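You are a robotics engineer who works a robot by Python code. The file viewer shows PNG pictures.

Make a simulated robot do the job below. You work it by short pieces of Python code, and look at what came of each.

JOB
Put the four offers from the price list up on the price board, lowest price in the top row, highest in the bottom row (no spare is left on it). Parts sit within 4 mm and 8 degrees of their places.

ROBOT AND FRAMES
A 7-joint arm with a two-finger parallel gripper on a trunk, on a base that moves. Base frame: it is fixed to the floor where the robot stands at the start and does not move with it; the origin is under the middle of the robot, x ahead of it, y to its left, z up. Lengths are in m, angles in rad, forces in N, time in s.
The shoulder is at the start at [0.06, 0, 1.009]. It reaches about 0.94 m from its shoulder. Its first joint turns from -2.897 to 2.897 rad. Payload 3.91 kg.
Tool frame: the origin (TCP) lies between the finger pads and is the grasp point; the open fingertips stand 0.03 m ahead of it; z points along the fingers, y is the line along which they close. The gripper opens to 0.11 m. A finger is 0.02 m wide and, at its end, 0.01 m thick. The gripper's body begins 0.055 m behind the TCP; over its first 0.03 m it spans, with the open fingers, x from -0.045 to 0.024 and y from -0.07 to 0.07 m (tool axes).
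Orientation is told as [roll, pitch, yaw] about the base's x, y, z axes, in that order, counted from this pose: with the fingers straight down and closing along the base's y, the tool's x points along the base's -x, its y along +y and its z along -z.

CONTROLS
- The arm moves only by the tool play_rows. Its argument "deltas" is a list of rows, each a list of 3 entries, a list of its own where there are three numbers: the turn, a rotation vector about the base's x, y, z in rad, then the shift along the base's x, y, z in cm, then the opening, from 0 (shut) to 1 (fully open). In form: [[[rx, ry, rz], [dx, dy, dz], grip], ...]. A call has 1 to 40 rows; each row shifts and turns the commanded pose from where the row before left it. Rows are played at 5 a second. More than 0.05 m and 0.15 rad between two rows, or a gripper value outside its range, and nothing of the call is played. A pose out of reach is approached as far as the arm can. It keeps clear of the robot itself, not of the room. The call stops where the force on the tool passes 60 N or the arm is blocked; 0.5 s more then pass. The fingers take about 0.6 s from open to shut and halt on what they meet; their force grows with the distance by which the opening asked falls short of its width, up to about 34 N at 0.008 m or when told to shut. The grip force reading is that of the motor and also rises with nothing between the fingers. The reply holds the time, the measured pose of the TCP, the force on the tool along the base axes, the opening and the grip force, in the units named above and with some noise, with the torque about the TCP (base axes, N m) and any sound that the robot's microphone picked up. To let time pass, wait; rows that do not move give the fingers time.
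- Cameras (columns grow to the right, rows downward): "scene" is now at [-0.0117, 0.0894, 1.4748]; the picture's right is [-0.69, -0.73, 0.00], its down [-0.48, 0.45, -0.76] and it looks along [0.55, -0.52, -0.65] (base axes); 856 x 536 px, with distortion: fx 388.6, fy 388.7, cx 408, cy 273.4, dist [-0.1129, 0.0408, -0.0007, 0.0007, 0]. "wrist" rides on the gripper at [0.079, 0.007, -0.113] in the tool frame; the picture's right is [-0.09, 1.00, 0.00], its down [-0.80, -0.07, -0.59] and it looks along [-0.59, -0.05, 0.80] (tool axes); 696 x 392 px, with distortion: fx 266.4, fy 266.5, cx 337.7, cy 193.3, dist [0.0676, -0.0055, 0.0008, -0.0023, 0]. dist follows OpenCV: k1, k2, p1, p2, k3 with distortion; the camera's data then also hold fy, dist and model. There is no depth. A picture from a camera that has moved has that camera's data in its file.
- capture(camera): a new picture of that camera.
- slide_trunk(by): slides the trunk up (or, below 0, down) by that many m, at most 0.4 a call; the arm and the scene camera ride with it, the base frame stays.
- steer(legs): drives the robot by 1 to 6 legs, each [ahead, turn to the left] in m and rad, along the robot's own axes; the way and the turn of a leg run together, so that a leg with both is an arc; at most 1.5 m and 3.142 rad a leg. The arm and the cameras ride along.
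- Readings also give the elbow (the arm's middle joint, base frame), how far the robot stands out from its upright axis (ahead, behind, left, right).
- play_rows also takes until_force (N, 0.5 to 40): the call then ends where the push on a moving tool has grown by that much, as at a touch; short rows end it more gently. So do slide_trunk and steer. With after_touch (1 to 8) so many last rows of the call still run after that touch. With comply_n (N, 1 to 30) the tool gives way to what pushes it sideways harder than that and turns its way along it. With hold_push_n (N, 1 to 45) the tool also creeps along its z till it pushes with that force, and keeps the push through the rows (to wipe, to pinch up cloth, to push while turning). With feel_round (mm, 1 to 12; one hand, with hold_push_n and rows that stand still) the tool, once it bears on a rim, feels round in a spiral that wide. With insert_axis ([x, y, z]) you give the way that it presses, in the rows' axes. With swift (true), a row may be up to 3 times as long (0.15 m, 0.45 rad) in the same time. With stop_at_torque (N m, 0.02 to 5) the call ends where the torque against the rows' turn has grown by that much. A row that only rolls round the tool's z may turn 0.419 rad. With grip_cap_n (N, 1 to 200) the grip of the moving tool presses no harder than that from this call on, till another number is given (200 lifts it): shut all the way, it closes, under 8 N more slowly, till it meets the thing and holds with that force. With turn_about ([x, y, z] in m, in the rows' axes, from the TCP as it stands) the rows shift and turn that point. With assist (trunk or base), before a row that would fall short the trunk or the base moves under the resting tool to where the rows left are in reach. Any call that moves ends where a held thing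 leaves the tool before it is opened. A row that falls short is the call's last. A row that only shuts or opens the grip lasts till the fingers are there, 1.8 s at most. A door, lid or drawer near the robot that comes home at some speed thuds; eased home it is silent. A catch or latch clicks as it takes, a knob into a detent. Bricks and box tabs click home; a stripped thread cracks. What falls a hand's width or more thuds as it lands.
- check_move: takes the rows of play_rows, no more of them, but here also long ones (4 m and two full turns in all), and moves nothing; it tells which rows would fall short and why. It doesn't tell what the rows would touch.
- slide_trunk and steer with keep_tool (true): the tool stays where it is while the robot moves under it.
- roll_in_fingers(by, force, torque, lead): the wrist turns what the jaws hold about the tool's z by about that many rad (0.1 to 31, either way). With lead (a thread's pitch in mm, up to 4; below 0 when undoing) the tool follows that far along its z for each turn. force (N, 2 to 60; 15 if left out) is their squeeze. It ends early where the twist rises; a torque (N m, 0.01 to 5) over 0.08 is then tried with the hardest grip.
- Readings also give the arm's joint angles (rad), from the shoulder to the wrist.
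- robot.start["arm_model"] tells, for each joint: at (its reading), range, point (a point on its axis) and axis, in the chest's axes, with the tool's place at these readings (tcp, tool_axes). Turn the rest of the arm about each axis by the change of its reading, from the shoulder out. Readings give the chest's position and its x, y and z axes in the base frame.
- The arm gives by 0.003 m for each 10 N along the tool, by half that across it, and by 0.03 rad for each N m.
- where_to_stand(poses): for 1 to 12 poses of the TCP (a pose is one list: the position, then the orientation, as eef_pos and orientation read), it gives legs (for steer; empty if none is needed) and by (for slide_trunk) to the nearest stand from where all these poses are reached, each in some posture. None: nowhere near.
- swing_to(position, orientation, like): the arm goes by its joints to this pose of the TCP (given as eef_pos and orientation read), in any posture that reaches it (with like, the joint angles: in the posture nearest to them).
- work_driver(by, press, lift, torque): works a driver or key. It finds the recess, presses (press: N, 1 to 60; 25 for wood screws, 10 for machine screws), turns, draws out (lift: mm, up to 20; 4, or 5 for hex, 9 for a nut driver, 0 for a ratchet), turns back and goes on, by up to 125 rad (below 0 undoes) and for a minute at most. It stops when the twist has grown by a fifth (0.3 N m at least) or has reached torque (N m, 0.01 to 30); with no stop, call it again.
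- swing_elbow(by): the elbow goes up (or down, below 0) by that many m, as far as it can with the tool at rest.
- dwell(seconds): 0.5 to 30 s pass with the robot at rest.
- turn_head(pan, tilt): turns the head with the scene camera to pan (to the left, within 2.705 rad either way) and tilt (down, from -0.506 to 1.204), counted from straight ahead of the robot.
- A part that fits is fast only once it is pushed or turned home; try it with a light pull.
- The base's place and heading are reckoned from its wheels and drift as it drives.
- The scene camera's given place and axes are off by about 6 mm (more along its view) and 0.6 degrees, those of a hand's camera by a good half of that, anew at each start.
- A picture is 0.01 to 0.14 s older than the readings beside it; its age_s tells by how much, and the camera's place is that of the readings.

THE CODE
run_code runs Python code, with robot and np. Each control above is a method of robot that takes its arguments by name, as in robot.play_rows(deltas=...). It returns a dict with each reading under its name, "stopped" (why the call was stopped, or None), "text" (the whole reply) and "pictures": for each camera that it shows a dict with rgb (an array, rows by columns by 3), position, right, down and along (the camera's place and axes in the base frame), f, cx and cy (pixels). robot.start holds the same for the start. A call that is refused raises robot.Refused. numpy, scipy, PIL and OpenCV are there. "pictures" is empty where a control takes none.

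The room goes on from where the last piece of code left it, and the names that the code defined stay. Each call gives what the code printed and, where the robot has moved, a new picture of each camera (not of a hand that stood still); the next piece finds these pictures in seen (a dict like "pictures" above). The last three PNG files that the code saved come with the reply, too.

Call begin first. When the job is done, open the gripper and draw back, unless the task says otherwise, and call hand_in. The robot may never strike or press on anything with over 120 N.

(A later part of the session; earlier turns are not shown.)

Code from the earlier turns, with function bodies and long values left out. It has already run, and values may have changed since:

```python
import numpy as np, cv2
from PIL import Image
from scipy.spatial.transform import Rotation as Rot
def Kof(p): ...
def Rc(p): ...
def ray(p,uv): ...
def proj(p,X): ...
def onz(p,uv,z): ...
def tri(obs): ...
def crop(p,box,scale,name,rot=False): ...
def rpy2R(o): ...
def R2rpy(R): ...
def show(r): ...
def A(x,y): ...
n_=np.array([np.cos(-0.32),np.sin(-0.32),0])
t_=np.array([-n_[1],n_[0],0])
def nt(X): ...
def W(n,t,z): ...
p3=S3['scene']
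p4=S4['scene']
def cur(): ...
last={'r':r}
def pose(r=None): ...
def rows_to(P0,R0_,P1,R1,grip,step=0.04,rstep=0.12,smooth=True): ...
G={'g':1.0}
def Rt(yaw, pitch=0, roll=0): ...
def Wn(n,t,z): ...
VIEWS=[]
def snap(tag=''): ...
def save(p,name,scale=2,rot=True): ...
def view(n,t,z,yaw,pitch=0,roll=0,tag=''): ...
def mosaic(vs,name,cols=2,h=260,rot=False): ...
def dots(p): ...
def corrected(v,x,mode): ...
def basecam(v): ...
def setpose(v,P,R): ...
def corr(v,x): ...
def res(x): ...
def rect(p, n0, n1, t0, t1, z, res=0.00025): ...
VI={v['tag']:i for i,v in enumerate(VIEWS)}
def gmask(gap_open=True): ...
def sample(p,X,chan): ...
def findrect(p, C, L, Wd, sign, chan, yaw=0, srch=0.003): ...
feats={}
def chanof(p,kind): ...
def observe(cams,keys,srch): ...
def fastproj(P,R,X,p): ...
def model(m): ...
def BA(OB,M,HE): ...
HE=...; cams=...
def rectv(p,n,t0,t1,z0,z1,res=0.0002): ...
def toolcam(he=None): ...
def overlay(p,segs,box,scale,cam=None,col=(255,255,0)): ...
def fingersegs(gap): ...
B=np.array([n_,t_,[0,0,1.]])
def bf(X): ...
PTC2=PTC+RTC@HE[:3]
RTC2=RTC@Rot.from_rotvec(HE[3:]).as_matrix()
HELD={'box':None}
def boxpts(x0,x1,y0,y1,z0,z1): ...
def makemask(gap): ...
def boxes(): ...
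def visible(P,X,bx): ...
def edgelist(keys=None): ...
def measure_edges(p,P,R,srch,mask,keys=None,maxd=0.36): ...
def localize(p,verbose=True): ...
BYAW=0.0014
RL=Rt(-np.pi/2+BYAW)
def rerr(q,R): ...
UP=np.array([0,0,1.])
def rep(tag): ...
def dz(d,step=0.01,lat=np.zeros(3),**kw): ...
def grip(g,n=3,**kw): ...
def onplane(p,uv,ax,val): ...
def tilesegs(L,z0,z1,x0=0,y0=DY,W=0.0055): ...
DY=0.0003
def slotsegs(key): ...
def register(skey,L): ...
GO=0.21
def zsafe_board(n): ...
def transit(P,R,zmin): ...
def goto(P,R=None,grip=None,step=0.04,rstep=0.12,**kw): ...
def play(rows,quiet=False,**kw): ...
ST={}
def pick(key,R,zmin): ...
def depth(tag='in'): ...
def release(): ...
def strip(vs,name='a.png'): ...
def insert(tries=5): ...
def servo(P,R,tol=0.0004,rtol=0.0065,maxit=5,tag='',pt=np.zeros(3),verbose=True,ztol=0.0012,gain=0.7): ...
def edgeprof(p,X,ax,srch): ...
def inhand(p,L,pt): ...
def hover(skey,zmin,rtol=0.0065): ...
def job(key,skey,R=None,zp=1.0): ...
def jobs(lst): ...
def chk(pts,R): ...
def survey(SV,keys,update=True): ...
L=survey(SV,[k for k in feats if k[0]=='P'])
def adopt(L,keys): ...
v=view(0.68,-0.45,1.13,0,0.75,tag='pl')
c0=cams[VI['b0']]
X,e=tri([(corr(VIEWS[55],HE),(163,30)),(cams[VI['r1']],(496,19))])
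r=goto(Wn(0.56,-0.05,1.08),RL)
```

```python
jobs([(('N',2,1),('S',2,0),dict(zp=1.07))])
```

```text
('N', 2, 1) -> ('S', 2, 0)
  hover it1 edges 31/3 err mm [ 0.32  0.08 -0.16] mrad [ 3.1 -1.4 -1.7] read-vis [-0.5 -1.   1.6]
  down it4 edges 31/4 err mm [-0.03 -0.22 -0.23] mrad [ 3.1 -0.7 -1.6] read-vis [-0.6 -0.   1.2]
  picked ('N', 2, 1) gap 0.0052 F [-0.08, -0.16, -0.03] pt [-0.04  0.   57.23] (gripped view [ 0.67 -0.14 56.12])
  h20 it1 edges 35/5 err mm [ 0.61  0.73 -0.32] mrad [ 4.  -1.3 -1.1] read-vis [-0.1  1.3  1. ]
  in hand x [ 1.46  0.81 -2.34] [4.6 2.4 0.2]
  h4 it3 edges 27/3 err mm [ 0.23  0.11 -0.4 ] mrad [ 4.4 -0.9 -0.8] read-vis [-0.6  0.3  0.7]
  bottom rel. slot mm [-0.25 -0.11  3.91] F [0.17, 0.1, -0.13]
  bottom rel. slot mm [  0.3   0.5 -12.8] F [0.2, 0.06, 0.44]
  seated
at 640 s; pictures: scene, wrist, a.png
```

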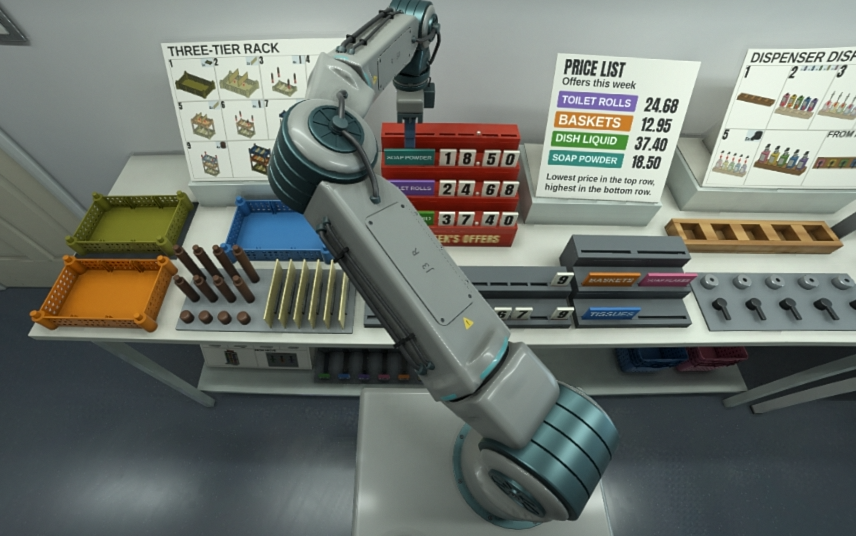

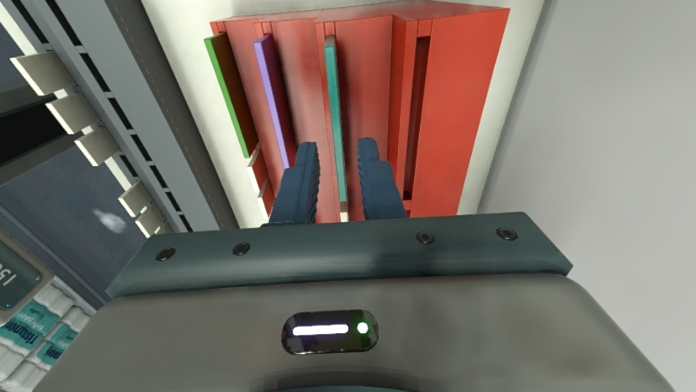

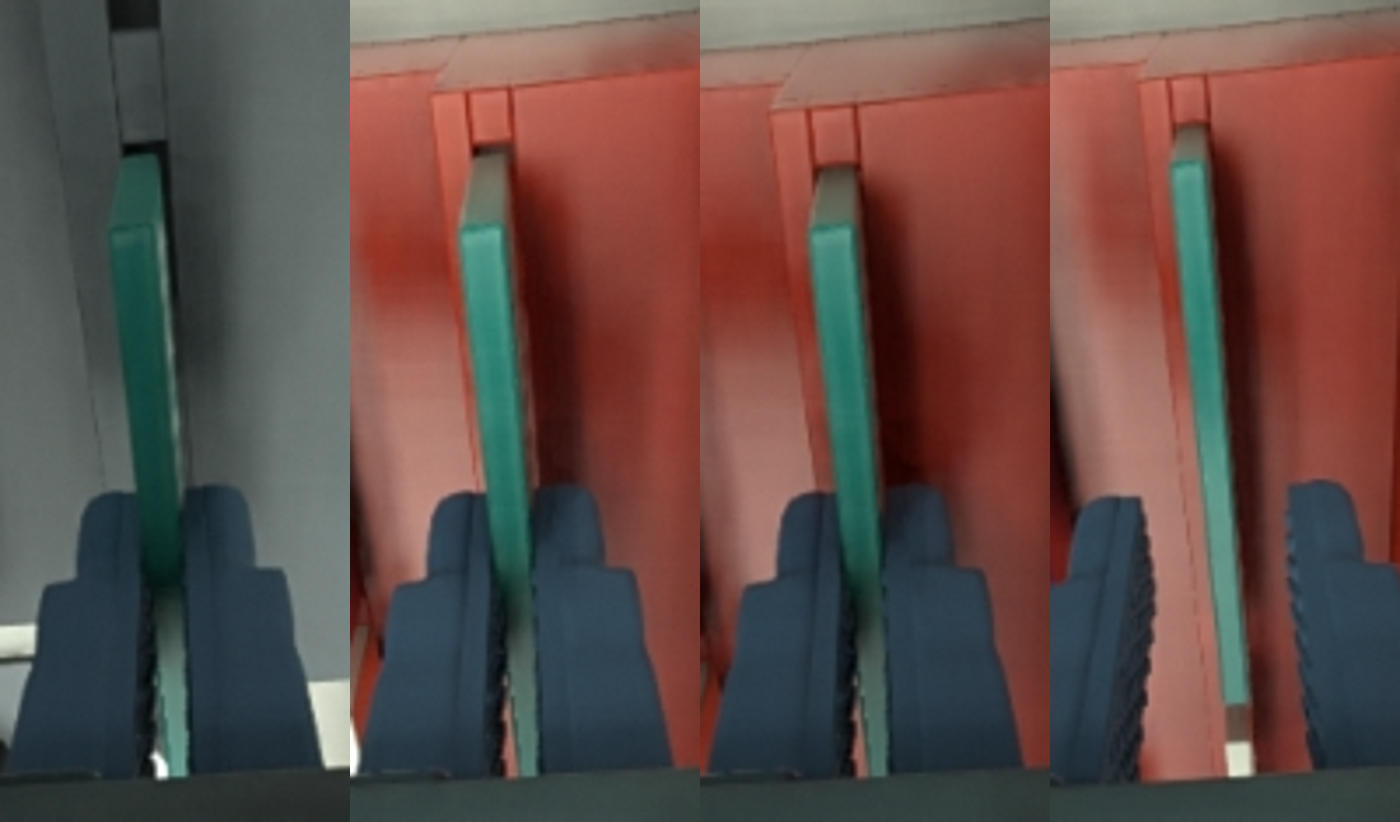

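```python
G['g']=1.0
goto(Wn(0.75,0.0,1.13),RL)
SV=[view(0.73,-0.02,1.15,-0.7,0,tag='s0'),view(0.77,-0.02,1.14,0,0,tag='s1'),view(0.77,-0.12,1.14,0,0,tag='s2'),view(0.73,-0.08,1.14,0,0.1,tag='s3'),view(0.73,0.01,1.14,0,0.0,tag='s4')]
PK=[k for k in feats if k[0]=='P']
L=survey(SV,PK)
adopt(L,[k for k in PK if k[1]==2])
def chanof(p,kind):
    im=p['rgb'].astype(float)
    if kind=='S': return im[...,0]
    if kind=='D': return im.mean(2)
    return im.max(2)
save(SV[3],'a.png')
```

```text
loc s0: edges 57 (t 13) med 0.10px shift [0.1 0.1 0.1] tcp [ 0.7289 -0.02    1.1515] read [ 0.7283 -0.0207  1.152 ]
loc s1: edges 71 (t 14) med 0.09px shift [-0.3  0.4  0.8] tcp [ 0.7711 -0.0185  1.141 ] read [ 0.7713 -0.0193  1.1406]
loc s2: edges 70 (t 16) med 0.10px shift [-0.3  0.1  0.4] tcp [ 0.7678 -0.1197  1.1391] read [ 0.7675 -0.1213  1.1389]
loc s3: edges 71 (t 16) med 0.14px shift [-0.6  0.1  0.4] tcp [ 0.7315 -0.0769  1.1385] read [ 0.7328 -0.0777  1.1384]
loc s4: edges 76 (t 16) med 0.10px shift [-0.4  0.3  1.2] tcp [0.7261 0.0098 1.1418] read [0.7264 0.0089 1.1415]
('P', 0, 4) 1
('P', 0, 3) 2 top rel. slot mm [-0.   0.3 41.2] res 0.0
('P', 0, 2) 2 top rel. slot mm [-0.6  0.5 41.7] res 0.0
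('P', 0, 1) 2 top rel. slot mm [-0.7  0.8 40.7] res 0.0
('P', 0, 0) 0
('P', 1, 4) 4 top rel. slot mm [-0.1 -0.3 39.8] res 0.1
('P', 1, 3) 4 top rel. slot mm [-0.9  0.6 40.1] res 0.1
('P', 1, 2) 5 top rel. slot mm [-0.4  0.7 40.2] res 0.1
('P', 1, 1) 5 top rel. slot mm [-0.2  0.1 40. ] res 0.0
('P', 1, 0) 4 top rel. slot mm [ 0.2 -0.7 40. ] res 0.2
('P', 2, 4) 3 top rel. slot mm [-0.9  0.3 39.9] res 0.1
('P', 2, 3) 3 top rel. slot mm [-1.   0.1 40.2] res 0.1
('P', 2, 2) 4 top rel. slot mm [-0.8 -0.4 39.9] res 0.2
('P', 2, 1) 4 top rel. slot mm [-0.3  0.2 39.8] res 0.2
('P', 2, 0) 4 top rel. slot mm [ 0.7  0.2 38.3] res 0.5
at 651 s; pictures: scene, wrist, a.png
```

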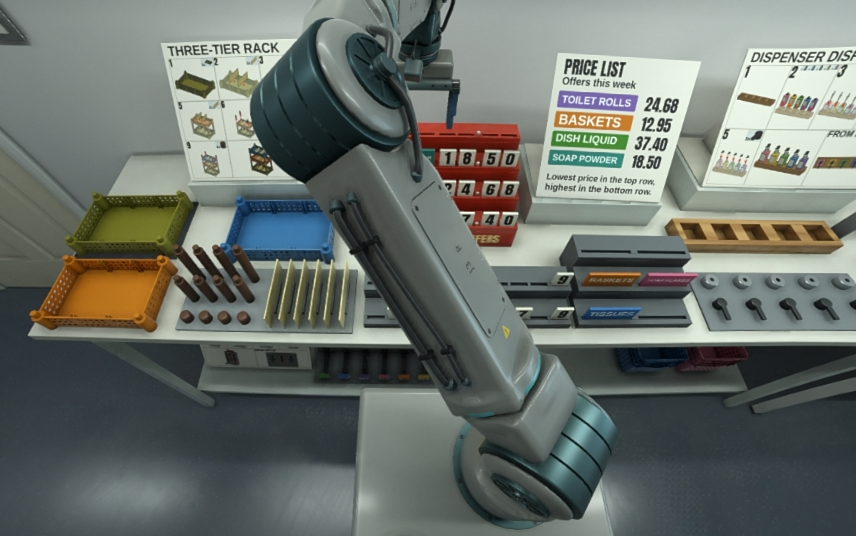

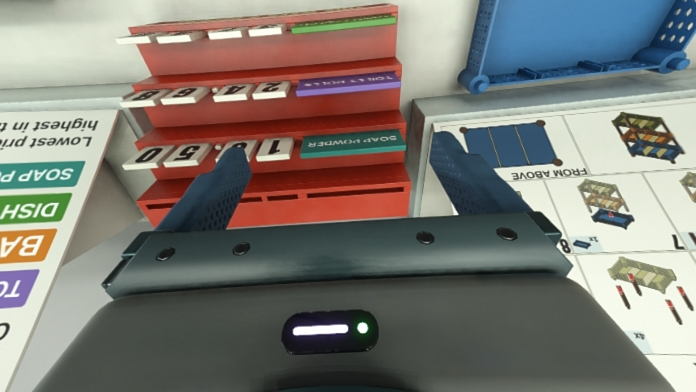

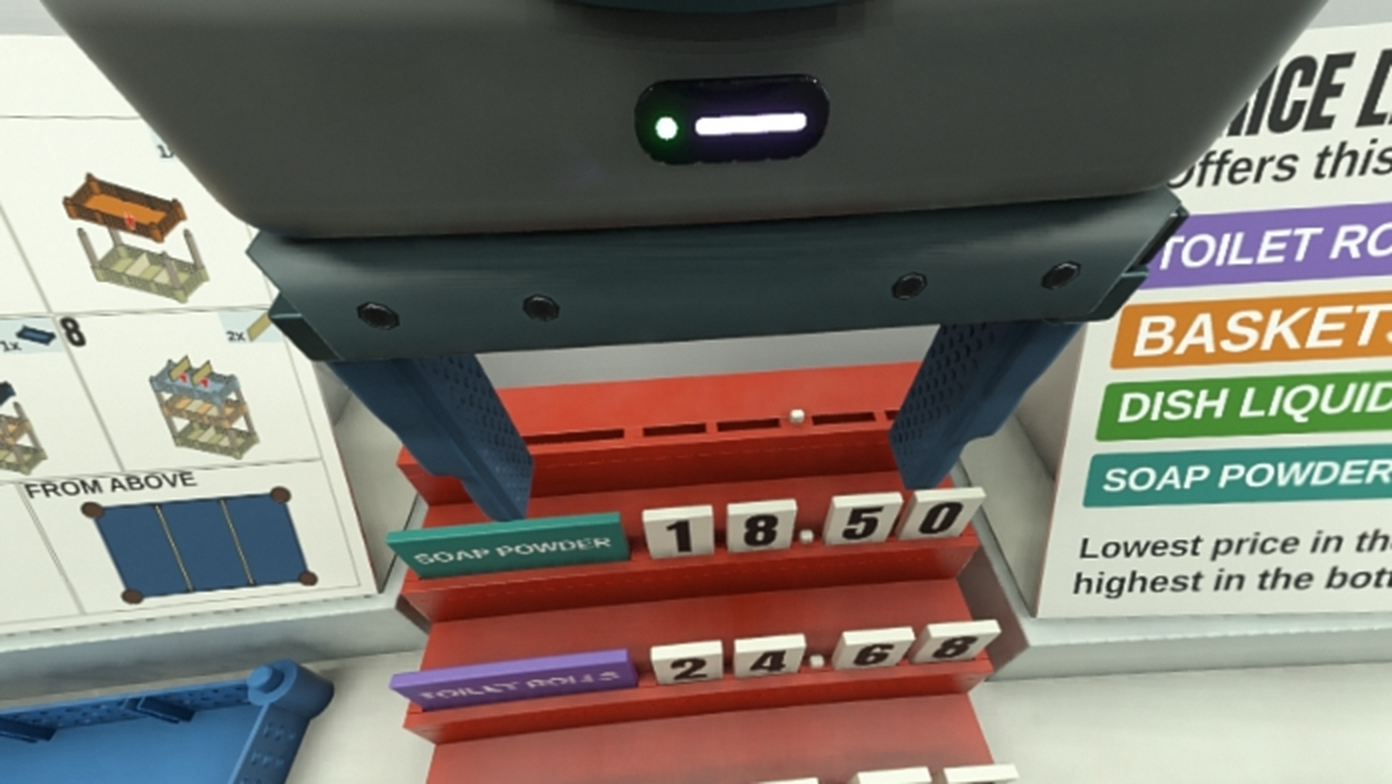

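```python
G['g']=GO
r=goto(Wn(0.62,-0.08,1.13),RL); show(r)
jobs([(('D',0,5),('S',3,4))])
```

```text
{'stopped': None, 'clock': 655.0, 'eef_pos': [0.5641, -0.2704, 1.1315], 'orientation': [0.003, -0.003, -1.891], 'contact_force': [0.0, -0.7, 0.2], 'finger_gap': 0.0224, 'grip_force': 0.1, 'joint angles': [-1.152, 0.904, -1.642, 1.902, 0.915, 1.419, 0.848], 'elbow': [0.3627, 0.0131, 1.3644]}
('D', 0, 5) -> ('S', 3, 4)
  hover it1 edges 21/6 err mm [ 0.52 -0.22 -0.67] mrad [2.6 3.3 1. ] read-vis [ 0.3 -1.6  1.2]
  down it2 edges 10/4 err mm [ 0.3  -0.43 -0.24] mrad [3.7 3.1 1.3] read-vis [ 0.4  1.6 -0.9]
  picked ('D', 0, 5) gap 0.0049 F [0.19, 0.03, 0.1] pt [-0.22  0.   57.25] (gripped view [-0.11  0.36 57.7 ])
  h20 it1 edges 57/15 err mm [ 0.39  0.59 -0.19] mrad [2.5 5.  1.6] read-vis [ 0.7 -0.4 -0.4]
  in hand x [ 0.58 -0.07 -0.02] [6.  1.3 3.6]
  h4 it2 edges 56/14 err mm [0.1  0.34 0.16] mrad [1.3 5.3 0.9] read-vis [ 0.1 -0.2 -0.5]
  bottom rel. slot mm [-0.1  -0.32  3.31] F [0.58, 0.27, -0.36]
  bottom rel. slot mm [  0.04  -0.43 -11.63] F [0.28, -0.35, 2.37]
  seated
at 688 s; pictures: scene, wrist, a.png
```

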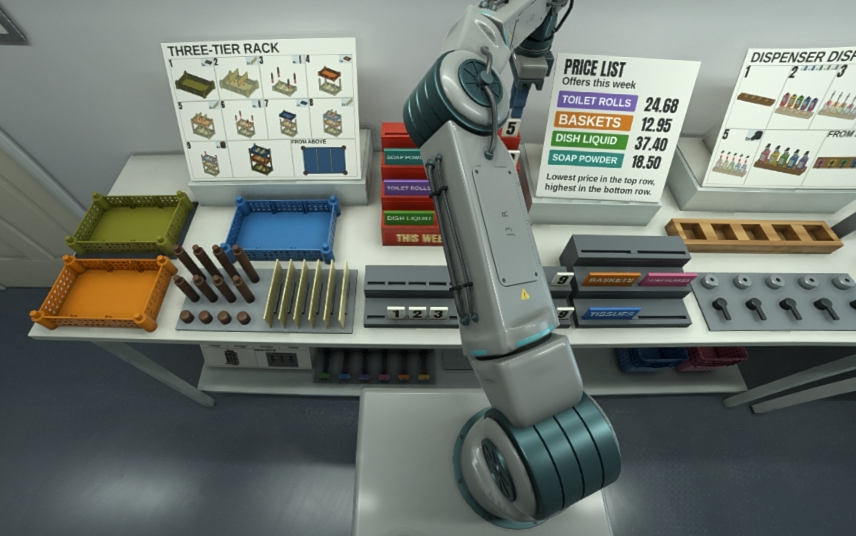

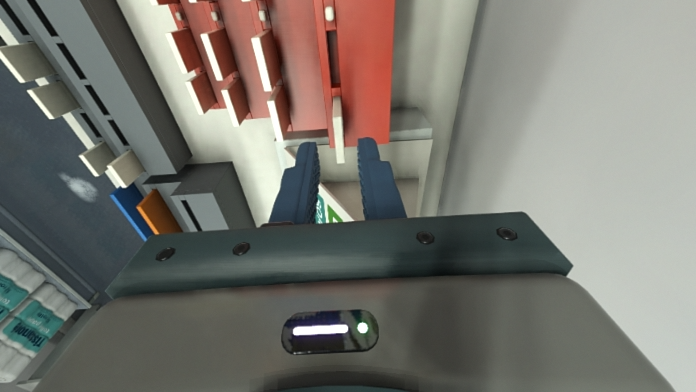

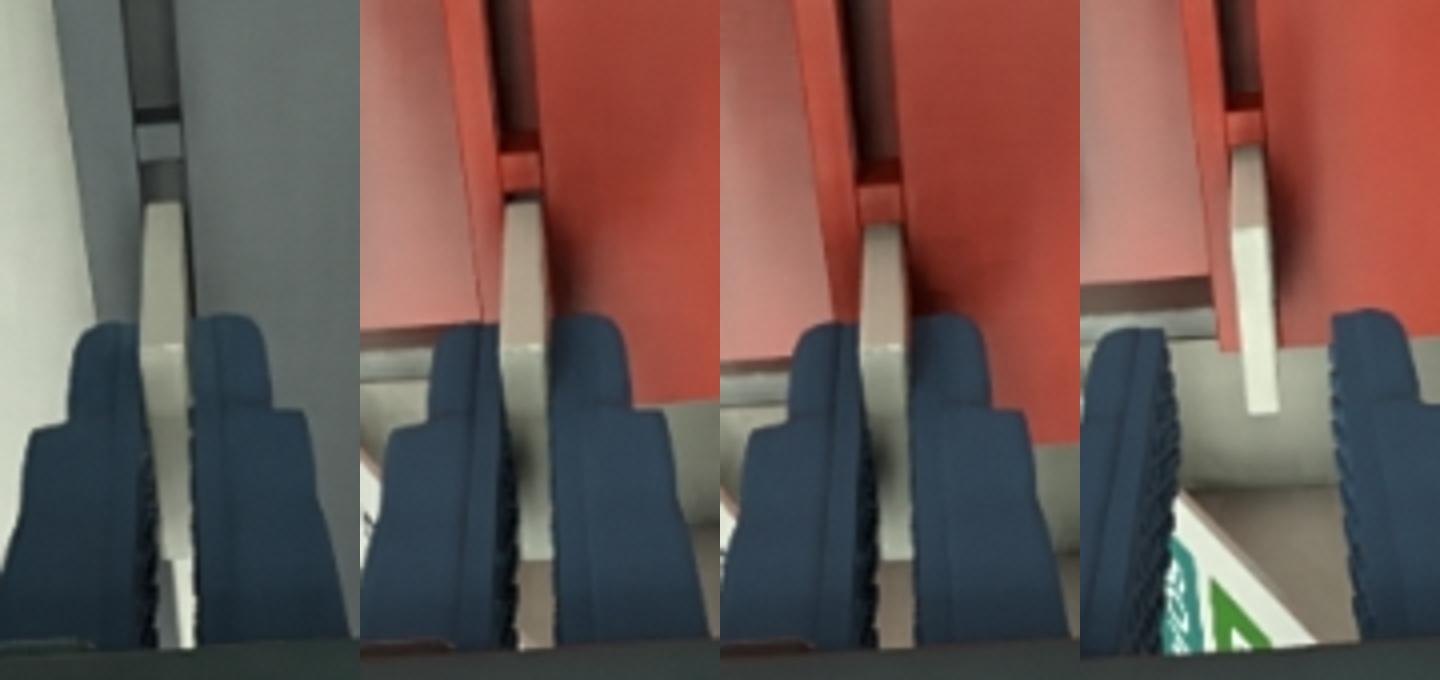

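```python
jobs([(('D',1,9),('S',3,3)),(('D',0,2),('S',3,2))])
```

```text
('D', 1, 9) -> ('S', 3, 3)
  hover it1 edges 18/6 err mm [-0.39  0.45  0.63] mrad [ 2.6 -0.1  2. ] read-vis [ 0.6  0.8 -0.2]
  down it3 edges 17/5 err mm [ 0.27  0.33 -0.08] mrad [ 1.  -1.4  0.6] read-vis [ 0.2 -0.5  0.6]
  picked ('D', 1, 9) gap 0.0048 F [-0.32, -0.28, 0.22] pt [ 0.39  0.   57.08] (gripped view [ 0.1  -0.08 56.96])
  h20 it1 edges 78/20 err mm [-0.22 -0.63 -0.82] mrad [1.3 2.2 1.2] read-vis [ 0.6 -0.8 -0.7]
  in hand x [ 0.29 -0.26  0.04] [5.5 1.4 2. ]
  h4 it2 edges 75/19 err mm [-0.03  0.25 -0.48] mrad [1.4 2.8 1. ] read-vis [-0.  -0.5 -0.4]
  bottom rel. slot mm [ 0.01 -0.27  3.94] F [0.27, 0.3, -0.14]
  bottom rel. slot mm [ -0.14   0.41 -11.95] F [-0.42, -0.17, 0.96]
  seated
('D', 0, 2) -> ('S', 3, 2)
  hover it2 edges 29/8 err mm [ 0.17 -0.61  0.73] mrad [ 1.6 -1.2  0.6] read-vis [-0.3 -0.   0.1]
  down it1 edges 17/5 err mm [-0.09  0.13  0.57] mrad [ 1.2 -0.2  1.2] read-vis [ 1.1 -0.3  0.9]
  picked ('D', 0, 2) gap 0.0051 F [-0.11, 0.46, 0.53] pt [ 0.2   0.   56.43] (gripped view [ 0.19  0.14 56.6 ])
  h20 it0 edges 85/22 err mm [-0.29 -0.98 -1.07] mrad [1.  2.  0.8] read-vis [ 0.5 -1.2 -1.3]
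  in hand x [0.3  1.1  0.05] [6.9 1.5 2.5]
  h4 it4 edges 90/24 err mm [ 0.26 -0.19 -0.18] mrad [1.1 2.2 0.2] read-vis [ 0.2 -0.9 -0.3]
  bottom rel. slot mm [-0.27  0.18  3.61] F [0.13, -0.01, 0.0]
  bottom rel. slot mm [  0.55   0.03 -11.56] F [0.27, 0.18, 0.26]
  seated
at 757 s; pictures: scene, wrist, a.png, b.png
```

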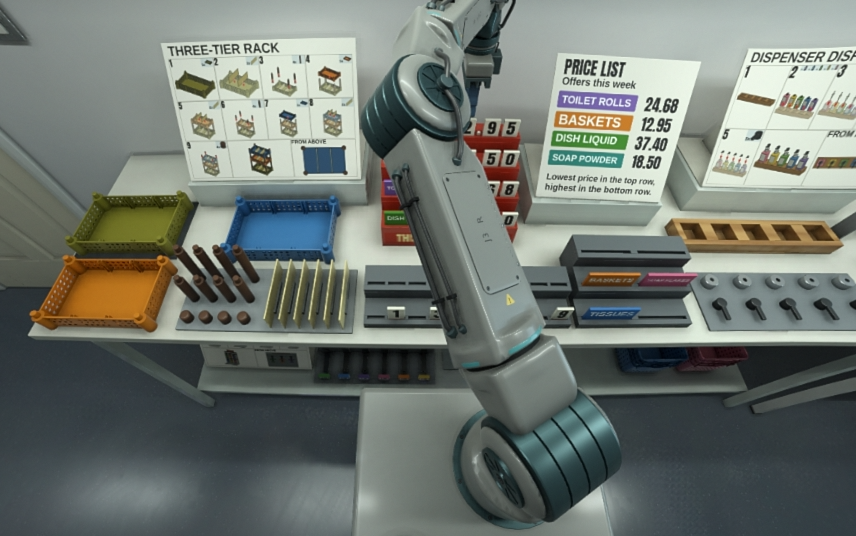

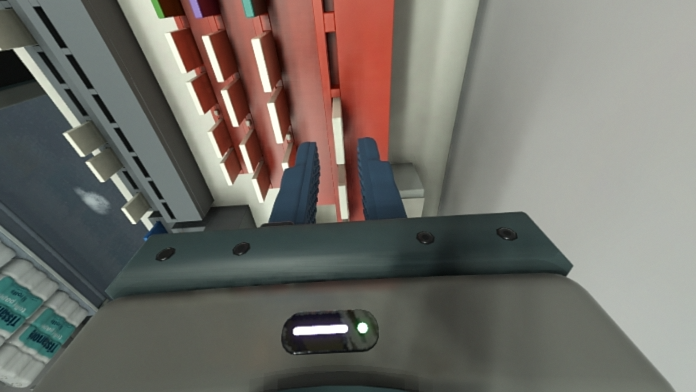

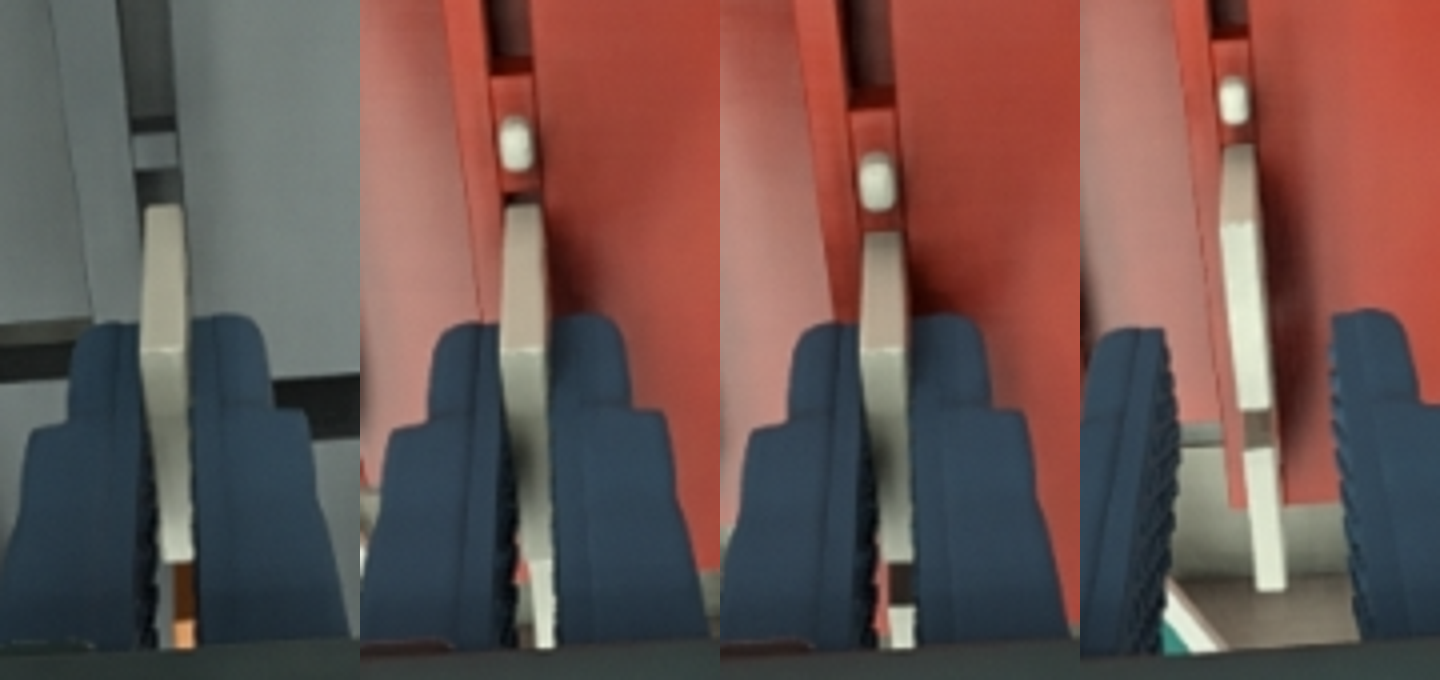

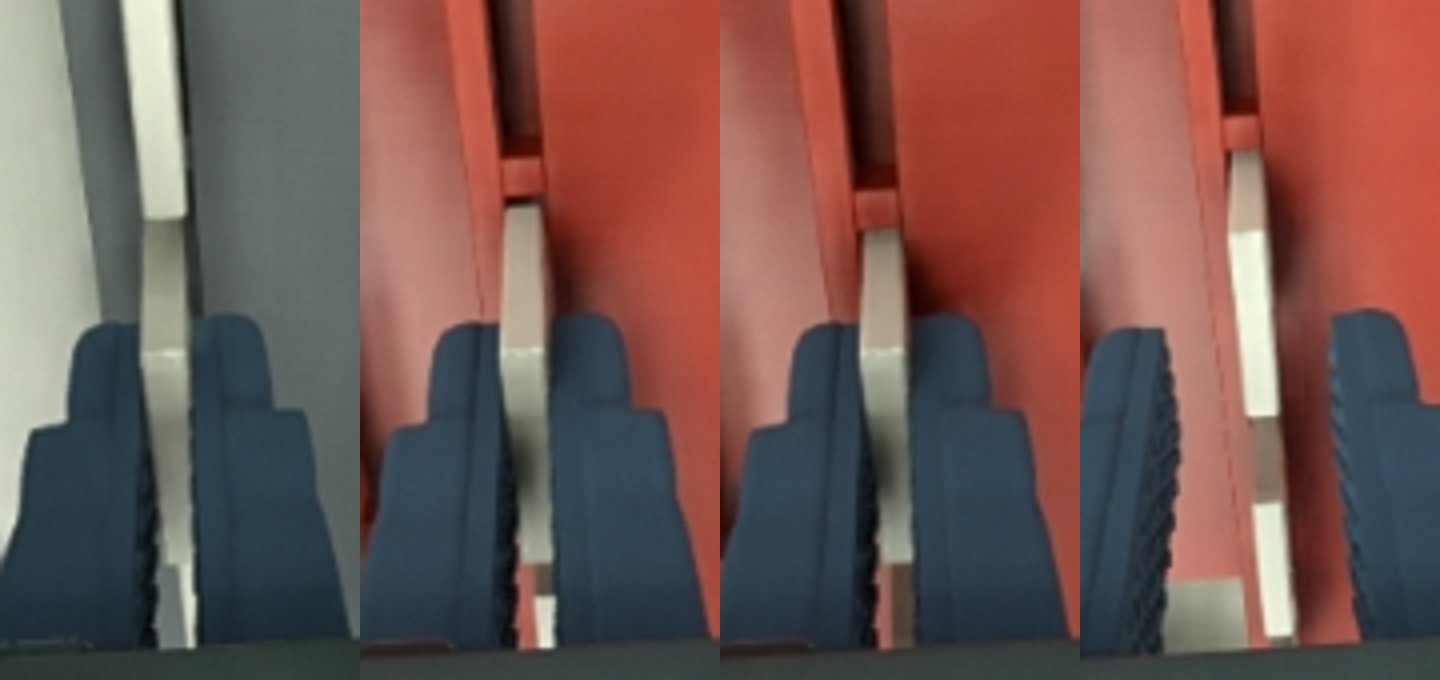

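```python
ok,p=job(('D',0,1),('S',3,1)); strip(p,'a.png')
if ok:
    S=feats[('S',3,0)]['C']
    goto(pose()[0]+UP*0.01); goto(S+UP*0.10,RL,step=0.025)
    AV=[]
    for h in (0.10,0.08,0.062):
        goto(S+UP*h,RL,step=0.02,until_force=5); AV.append(localize(snap('adopt')))
    def chanof(p,kind):
        im=p['rgb'].astype(float)
        if kind=='S': return im[...,0]
        if kind=='D': return im.mean(2)
        return im.max(2)
    for k in range(3):
        key=('P',k,0); f=feats[key]; f['skip']=False; f['kind']='D'; f['W']=0.0057; f['sig']=1.0
        for v in AV:
            ob=measure_edges(v,v['position'],Rc(v),0.002,makemask(v['gap']),keys=[key])
            print(key,[(nm,len(a),np.round(np.median(a)*1000,2),np.round(np.std(a)*1000,2)) for nm,ax in [('+n',n_),('-n',-n_),('+t',t_),('-t',-t_)] for a in [[o['off'] for o in ob if o['N']@ax>0.9]] if a])
        f['skip']=True
```

```text
('D', 0, 1) -> ('S', 3, 1)
  hover it1 edges 10/3 err mm [-0.51 -0.18 -0.17] mrad [ 2.3 -0.3  1.1] read-vis [ 0.8 -0.7  1. ]
  down it0 edges 8/2 err mm [ 0.36 -0.4  -0.86] mrad [ 2.8 -0.7  0.8] read-vis [-0.2  1.1 -0.5]
  picked ('D', 0, 1) gap 0.005 F [-0.23, -0.12, -0.27] pt [-0.23  0.   57.86] (gripped view [-0.72  0.36 59.11])
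  h20 it1 edges 66/17 err mm [-0.44 -0.45 -0.52] mrad [3. 0. 1.] read-vis [ 0.3 -0.2 -0.3]
  in hand x [-0.98 -0.28 -1.33] [6.9 2.3 1.5]
  h4 it2 edges 67/15 err mm [-0.3  -0.24  0.37] mrad [3.  0.1 0.6] read-vis [ 0.  -0.1  0.4]
  bottom rel. slot mm [0.25 0.29 3.24] F [0.06, -0.44, -0.23]
  bottom rel. slot mm [  0.04   0.25 -12.29] F [0.06, 0.23, 2.63]
  seated
loc adopt: edges 29 (t 3) med 0.06px shift [-1.  -0.4 -0.2] tcp [0.8271 0.0202 1.1169] read [0.8279 0.0205 1.1174]
loc adopt: edges 30 (t 4) med 0.07px shift [-0.3 -0.8 -0.9] tcp [0.8264 0.0206 1.0958] read [0.826  0.0212 1.097 ]
loc adopt: edges 36 (t 6) med 0.08px shift [ 0.   0.  -0.8] tcp [0.8269 0.0191 1.0776] read [0.8266 0.0183 1.0789]
('P', 0, 0) [('+n', 9, np.float64(-0.2), np.float64(0.04))]
('P', 0, 0) [('+n', 10, np.float64(0.0), np.float64(0.05))]
('P', 0, 0) [('+n', 10, np.float64(0.08), np.float64(0.07))]
('P', 1, 0) [('+n', 10, np.float64(0.07), np.float64(0.03)), ('-n', 10, np.float64(-0.35), np.float64(0.08)), ('+t', 1, np.float64(-0.47), np.float64(0.0)), ('-t', 1, np.float64(-0.11), np.float64(0.0))]
('P', 1, 0) [('+n', 10, np.float64(0.18), np.float64(0.03)), ('-n', 10, np.float64(-0.43), np.float64(0.07)), ('+t', 1, np.float64(1.03), np.float64(0.0)), ('-t', 1, np.float64(-0.15), np.float64(0.0))]
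('P', 1, 0) [('+n', 10, np.float64(0.2), np.float64(0.03)), ('-n', 10, np.float64(-0.42), np.float64(0.04)), ('+t', 1, np.float64(-0.31), np.float64(0.0)), ('-t', 1, np.float64(0.51), np.float64(0.0))]
('P', 2, 0) [('+n', 8, np.float64(-0.21), np.float64(0.04)), ('-n', 9, np.float64(-0.92), np.float64(0.08)), ('+t', 1, np.float64(-0.21), np.float64(0.0))]
('P', 2, 0) [('+n', 8, np.float64(-0.21), np.float64(0.04)), ('-n', 8, np.float64(-0.91), np.float64(0.1)), ('+t', 1, np.float64(-0.18), np.float64(0.0))]
('P', 2, 0) [('+n', 7, np.float64(-0.21), np.float64(0.03)), ('-n', 7, np.float64(-0.81), np.float64(0.09)), ('+t', 1, np.float64(-0.1), np.float64(0.0))]
at 796 s; pictures: scene, wrist, a.png
```

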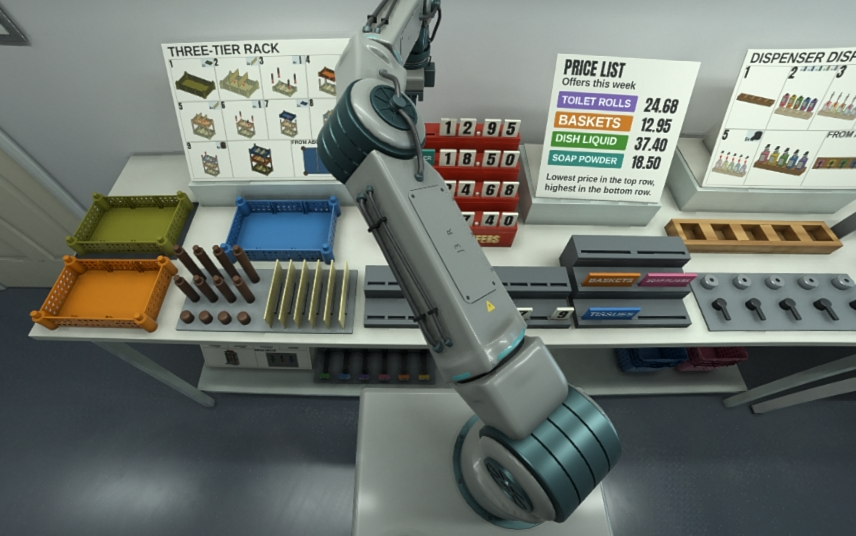

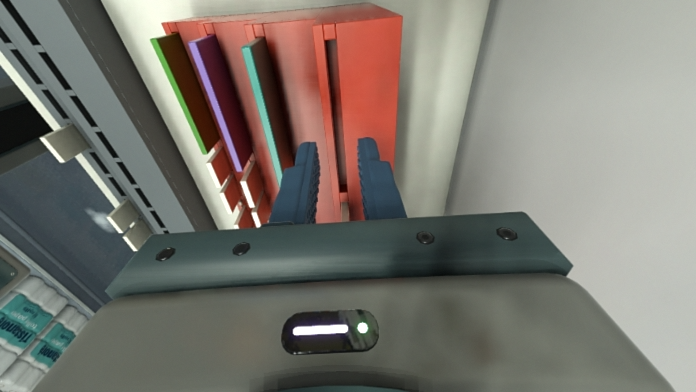

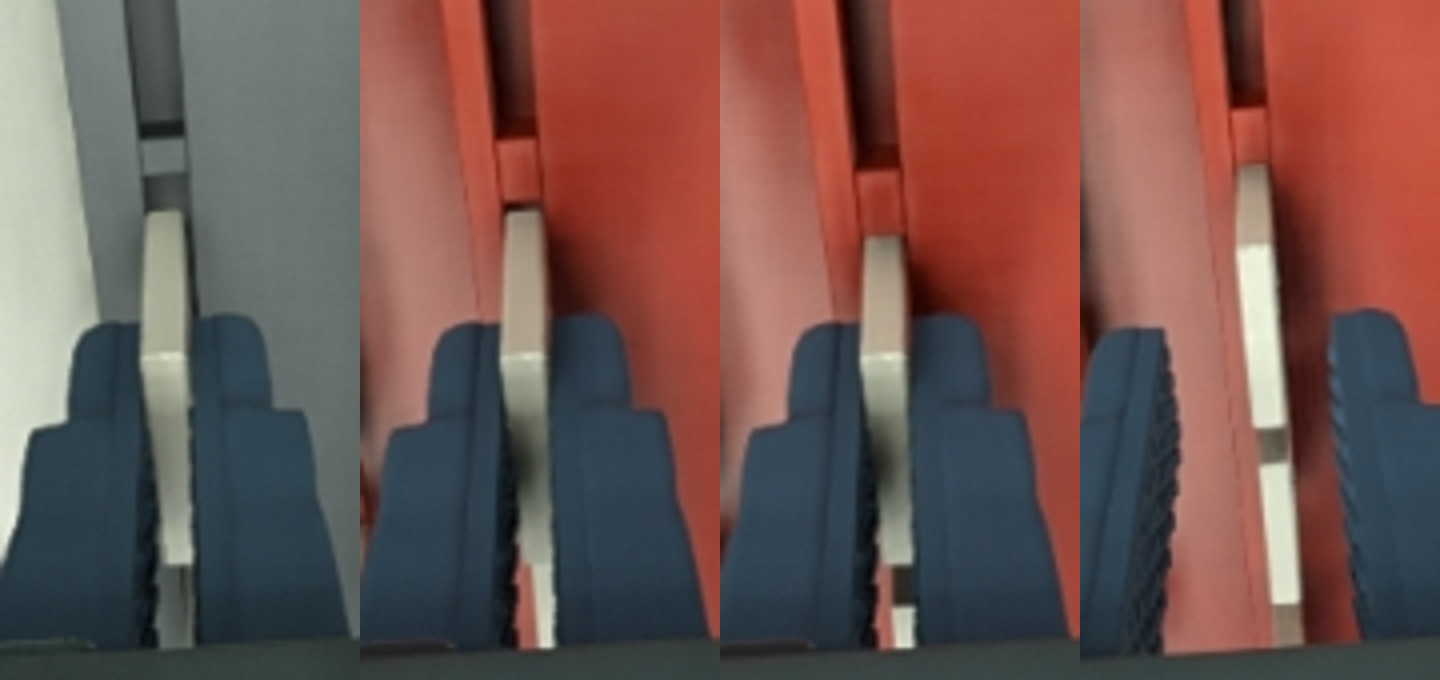

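```python
f=feats[('P',0,0)]; f['skip']=False; f['sig']=1.5
f=feats[('P',1,0)]; f['skip']=False; f['C']=f['C']+0.0003*n_-0.0003*t_; f['W']=0.00546; f['sig']=1.3
f=feats[('P',2,0)]; f['skip']=False; f['C']=f['C']+0.00033*n_-0.00015*t_; f['W']=0.0046
goto(pose()[0]+UP*0.045,step=0.02)
jobs([(('N',1,0),('S',3,0),dict(zp=1.06))])
```

```text
('N', 1, 0) -> ('S', 3, 0)
  hover it1 edges 31/3 err mm [-0.23 -0.31  0.25] mrad [2.  0.8 0.2] read-vis [0.6 0.9 0.7]
  down it5 edges 23/2 err mm [-0.46 -0.7   1.99] mrad [ 0.7  0.8 -0. ] read-vis [-0.2 -0.7  0.9]
Traceback (most recent call last):
  File "code49", line 6, in <module>
    jobs([(('N',1,0),('S',3,0),dict(zp=1.06))])
    ~~~~^^^^^^^^^^^^^^^^^^^^^^^^^^^^^^^^^^^^^^^
  File "code36", line 14, in jobs
    ok,p=job(key,skey,**(kw[0] if kw else {}))
         ~~~^^^^^^^^^^^^^^^^^^^^^^^^^^^^^^^^^^
  File "code36", line 7, in job
    pick(key,R,z0); hover(skey,max(zb,zp),rtol=0.005 if key[0]=='N' else 0.0065)
    ~~~~^^^^^^^^^^
  File "code30", line 37, in pick
    q=servo(C+UP*0.005,R,tag='down',tol=0.0005,maxit=5); assert max(abs(q['err']))<0.0015
                                                                ^^^^^^^^^^^^^^^^^^^^^^^^^
AssertionError
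at 813 s; pictures: scene, wrist
```

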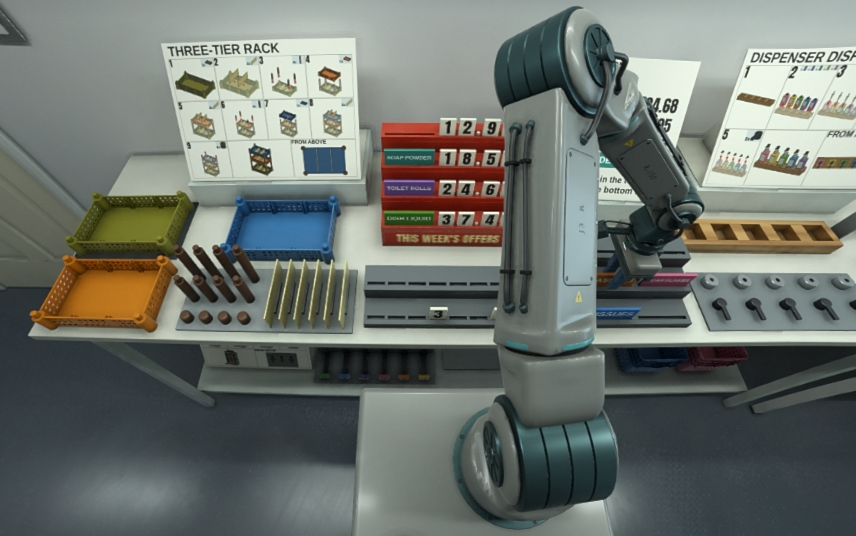

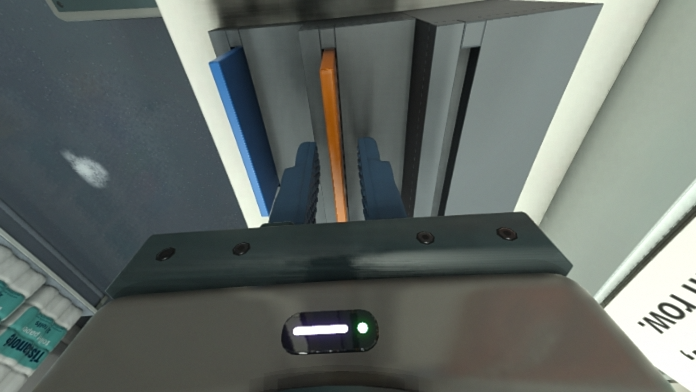

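```python
key=('N',1,0); C=feats[key]['C']
def prior(p):
    P0,R0_=basecam(p); P0=P0+R0_@HE[:3]; R0_=R0_@Rot.from_rotvec(HE[3:]).as_matrix()
    TR=R0_@RTC2.T; return P0-TR@PTC2+TR@np.array([0,DY,0])
for v in VIEWS[-6:]:
    q=localize(v,verbose=False); print((B@(q['TP']-C)*1000).round(2),(B@(prior(v)-C)*1000).round(2),(B@(v['P']-C)*1000).round(2))
```

```text
[-0.75  0.65  6.13] [0.09 1.08 7.81] [-0.53  0.13  6.94]
[1.2  0.74 5.81] [1.22 1.04 6.97] [1.05 1.39 6.74]
[-0.26 -0.21  3.24] [-0.07  0.2   5.81] [-0.35 -0.44  5.64]
[ 0.38 -0.78  8.27] [ 0.59 -0.02  7.49] [0.67 0.   7.54]
[-0.92 -0.42  3.37] [-0.84  0.39  3.31] [-0.85 -0.82  3.54]
[0.46 0.7  3.01] [0.75 0.72 4.18] [ 0.26 -0.03  3.94]
at 813 s; pictures: none, as the robot has not moved
```

```python
f=feats[key]
r=grip(0.0,n=5,grip_cap_n=20); show(r)
assert 0.003<r['finger_gap']<0.0075
f['on']=False; HELD['box']=(-f['L']/2-0.001,f['L']/2+0.001,-0.0035,0.004,0.003,0.059)
pt=np.array([-0.0005,0,0.0560])
qg=snap('gripped'); print(last['r']['mean force'])
r=dz(0.024,until_force=8); assert not r['stopped']
ql=localize(snap('lift'),verbose=False)
ST.update(pt=pt,key=key,R=RL,L=f['L'],down=qg,lift=ql)
q=hover(('S',3,0),1.134,rtol=0.005)
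Image.fromarray(np.hstack([overlay(v,[],(285,0,395,235),4) for v in (ST['lift'],ST['h20'],ST['h4'])])).save('a.png')
```

```text
{'stopped': None, 'clock': 814.5, 'eef_pos': [0.3824, -0.5434, 0.921], 'orientation': [0.0, -0.001, -1.889], 'contact_force': [-0.5, 0.0, -0.2], 'finger_gap': 0.0053, 'grip_force': 20.9, 'joint angles': [-0.108, 0.897, -0.988, 2.061, 1.08, 0.831, 0.021], 'elbow': [0.4318, -0.274, 1.3517]}
[-0.34, -0.04, -0.14]
  h20 it2 edges 68/7 err mm [-0.18 -0.07  0.66] mrad [ 2.2 -0.1  0.2] read-vis [-0.5 -0.1 -0.6]
  in hand x [ 0.   -0.55  1.35] [4.4 1.9 0.1]
  h4 it1 edges 70/9 err mm [-0.1   0.11 -0.6 ] mrad [1.3 0.5 0.8] read-vis [ 0.8 -0.4  1.3]
at 828 s; pictures: scene, wrist, a.png
```

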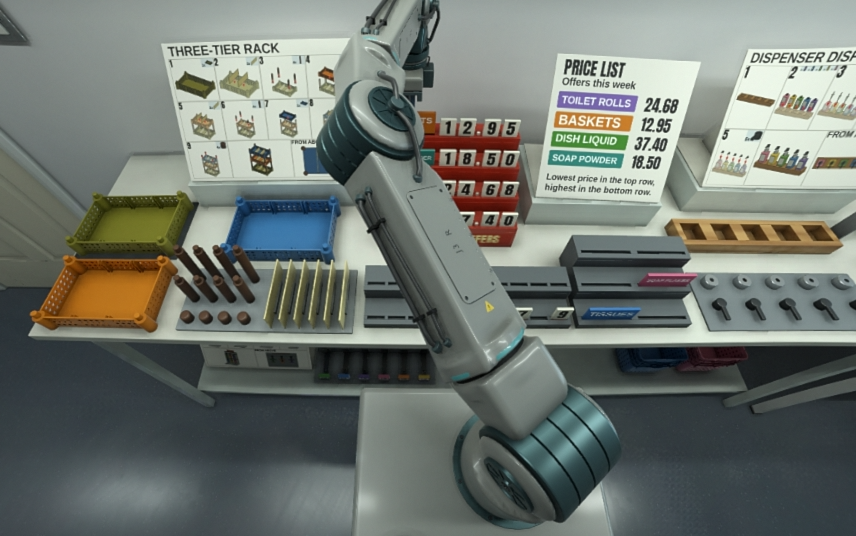

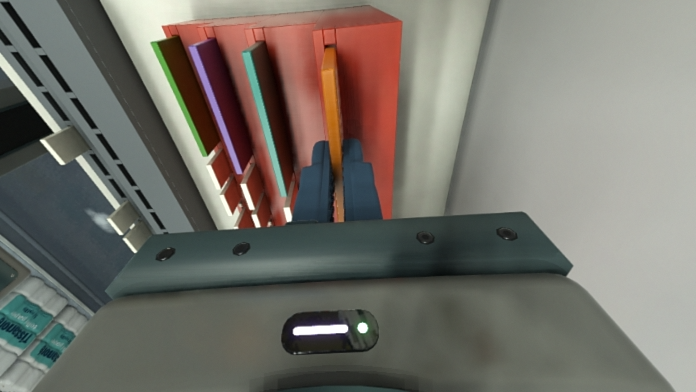

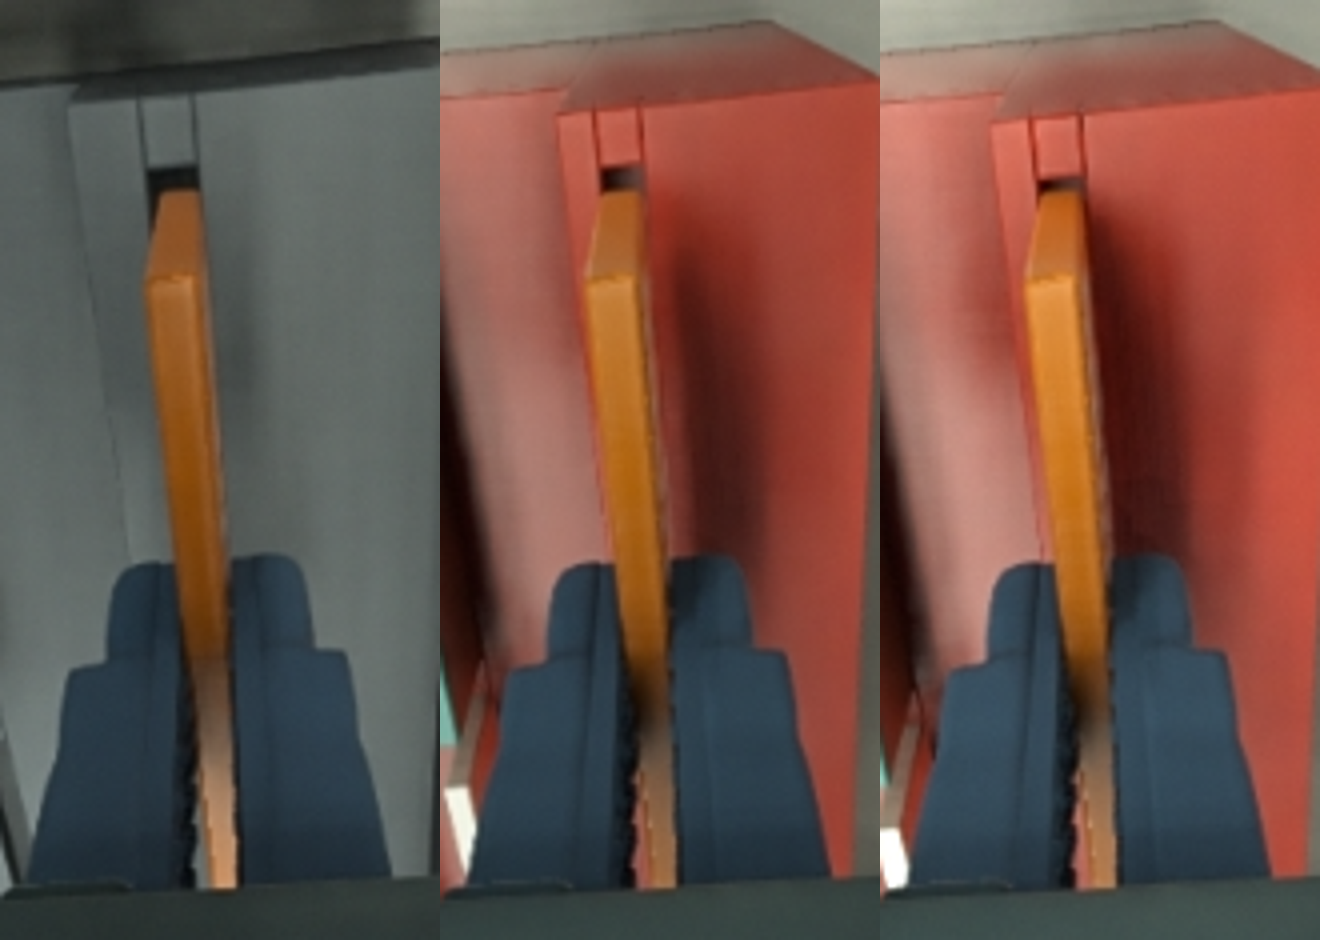

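```python
ok=insert(); print(ok)
if ok: release()
Image.fromarray(np.hstack([overlay(v,[],(285,0,395,235),4) for v in [ST['in']]+([ST['after']] if ok else [])])).save('a.png')
```

```text
bottom rel. slot mm [ 0.08 -0.12  4.03] F [-0.34, -0.01, 0.04]
  bottom rel. slot mm [  0.7   -0.26 -12.55] F [1.35, 2.34, 1.13]
True
at 836 s; pictures: scene, wrist, a.png
```

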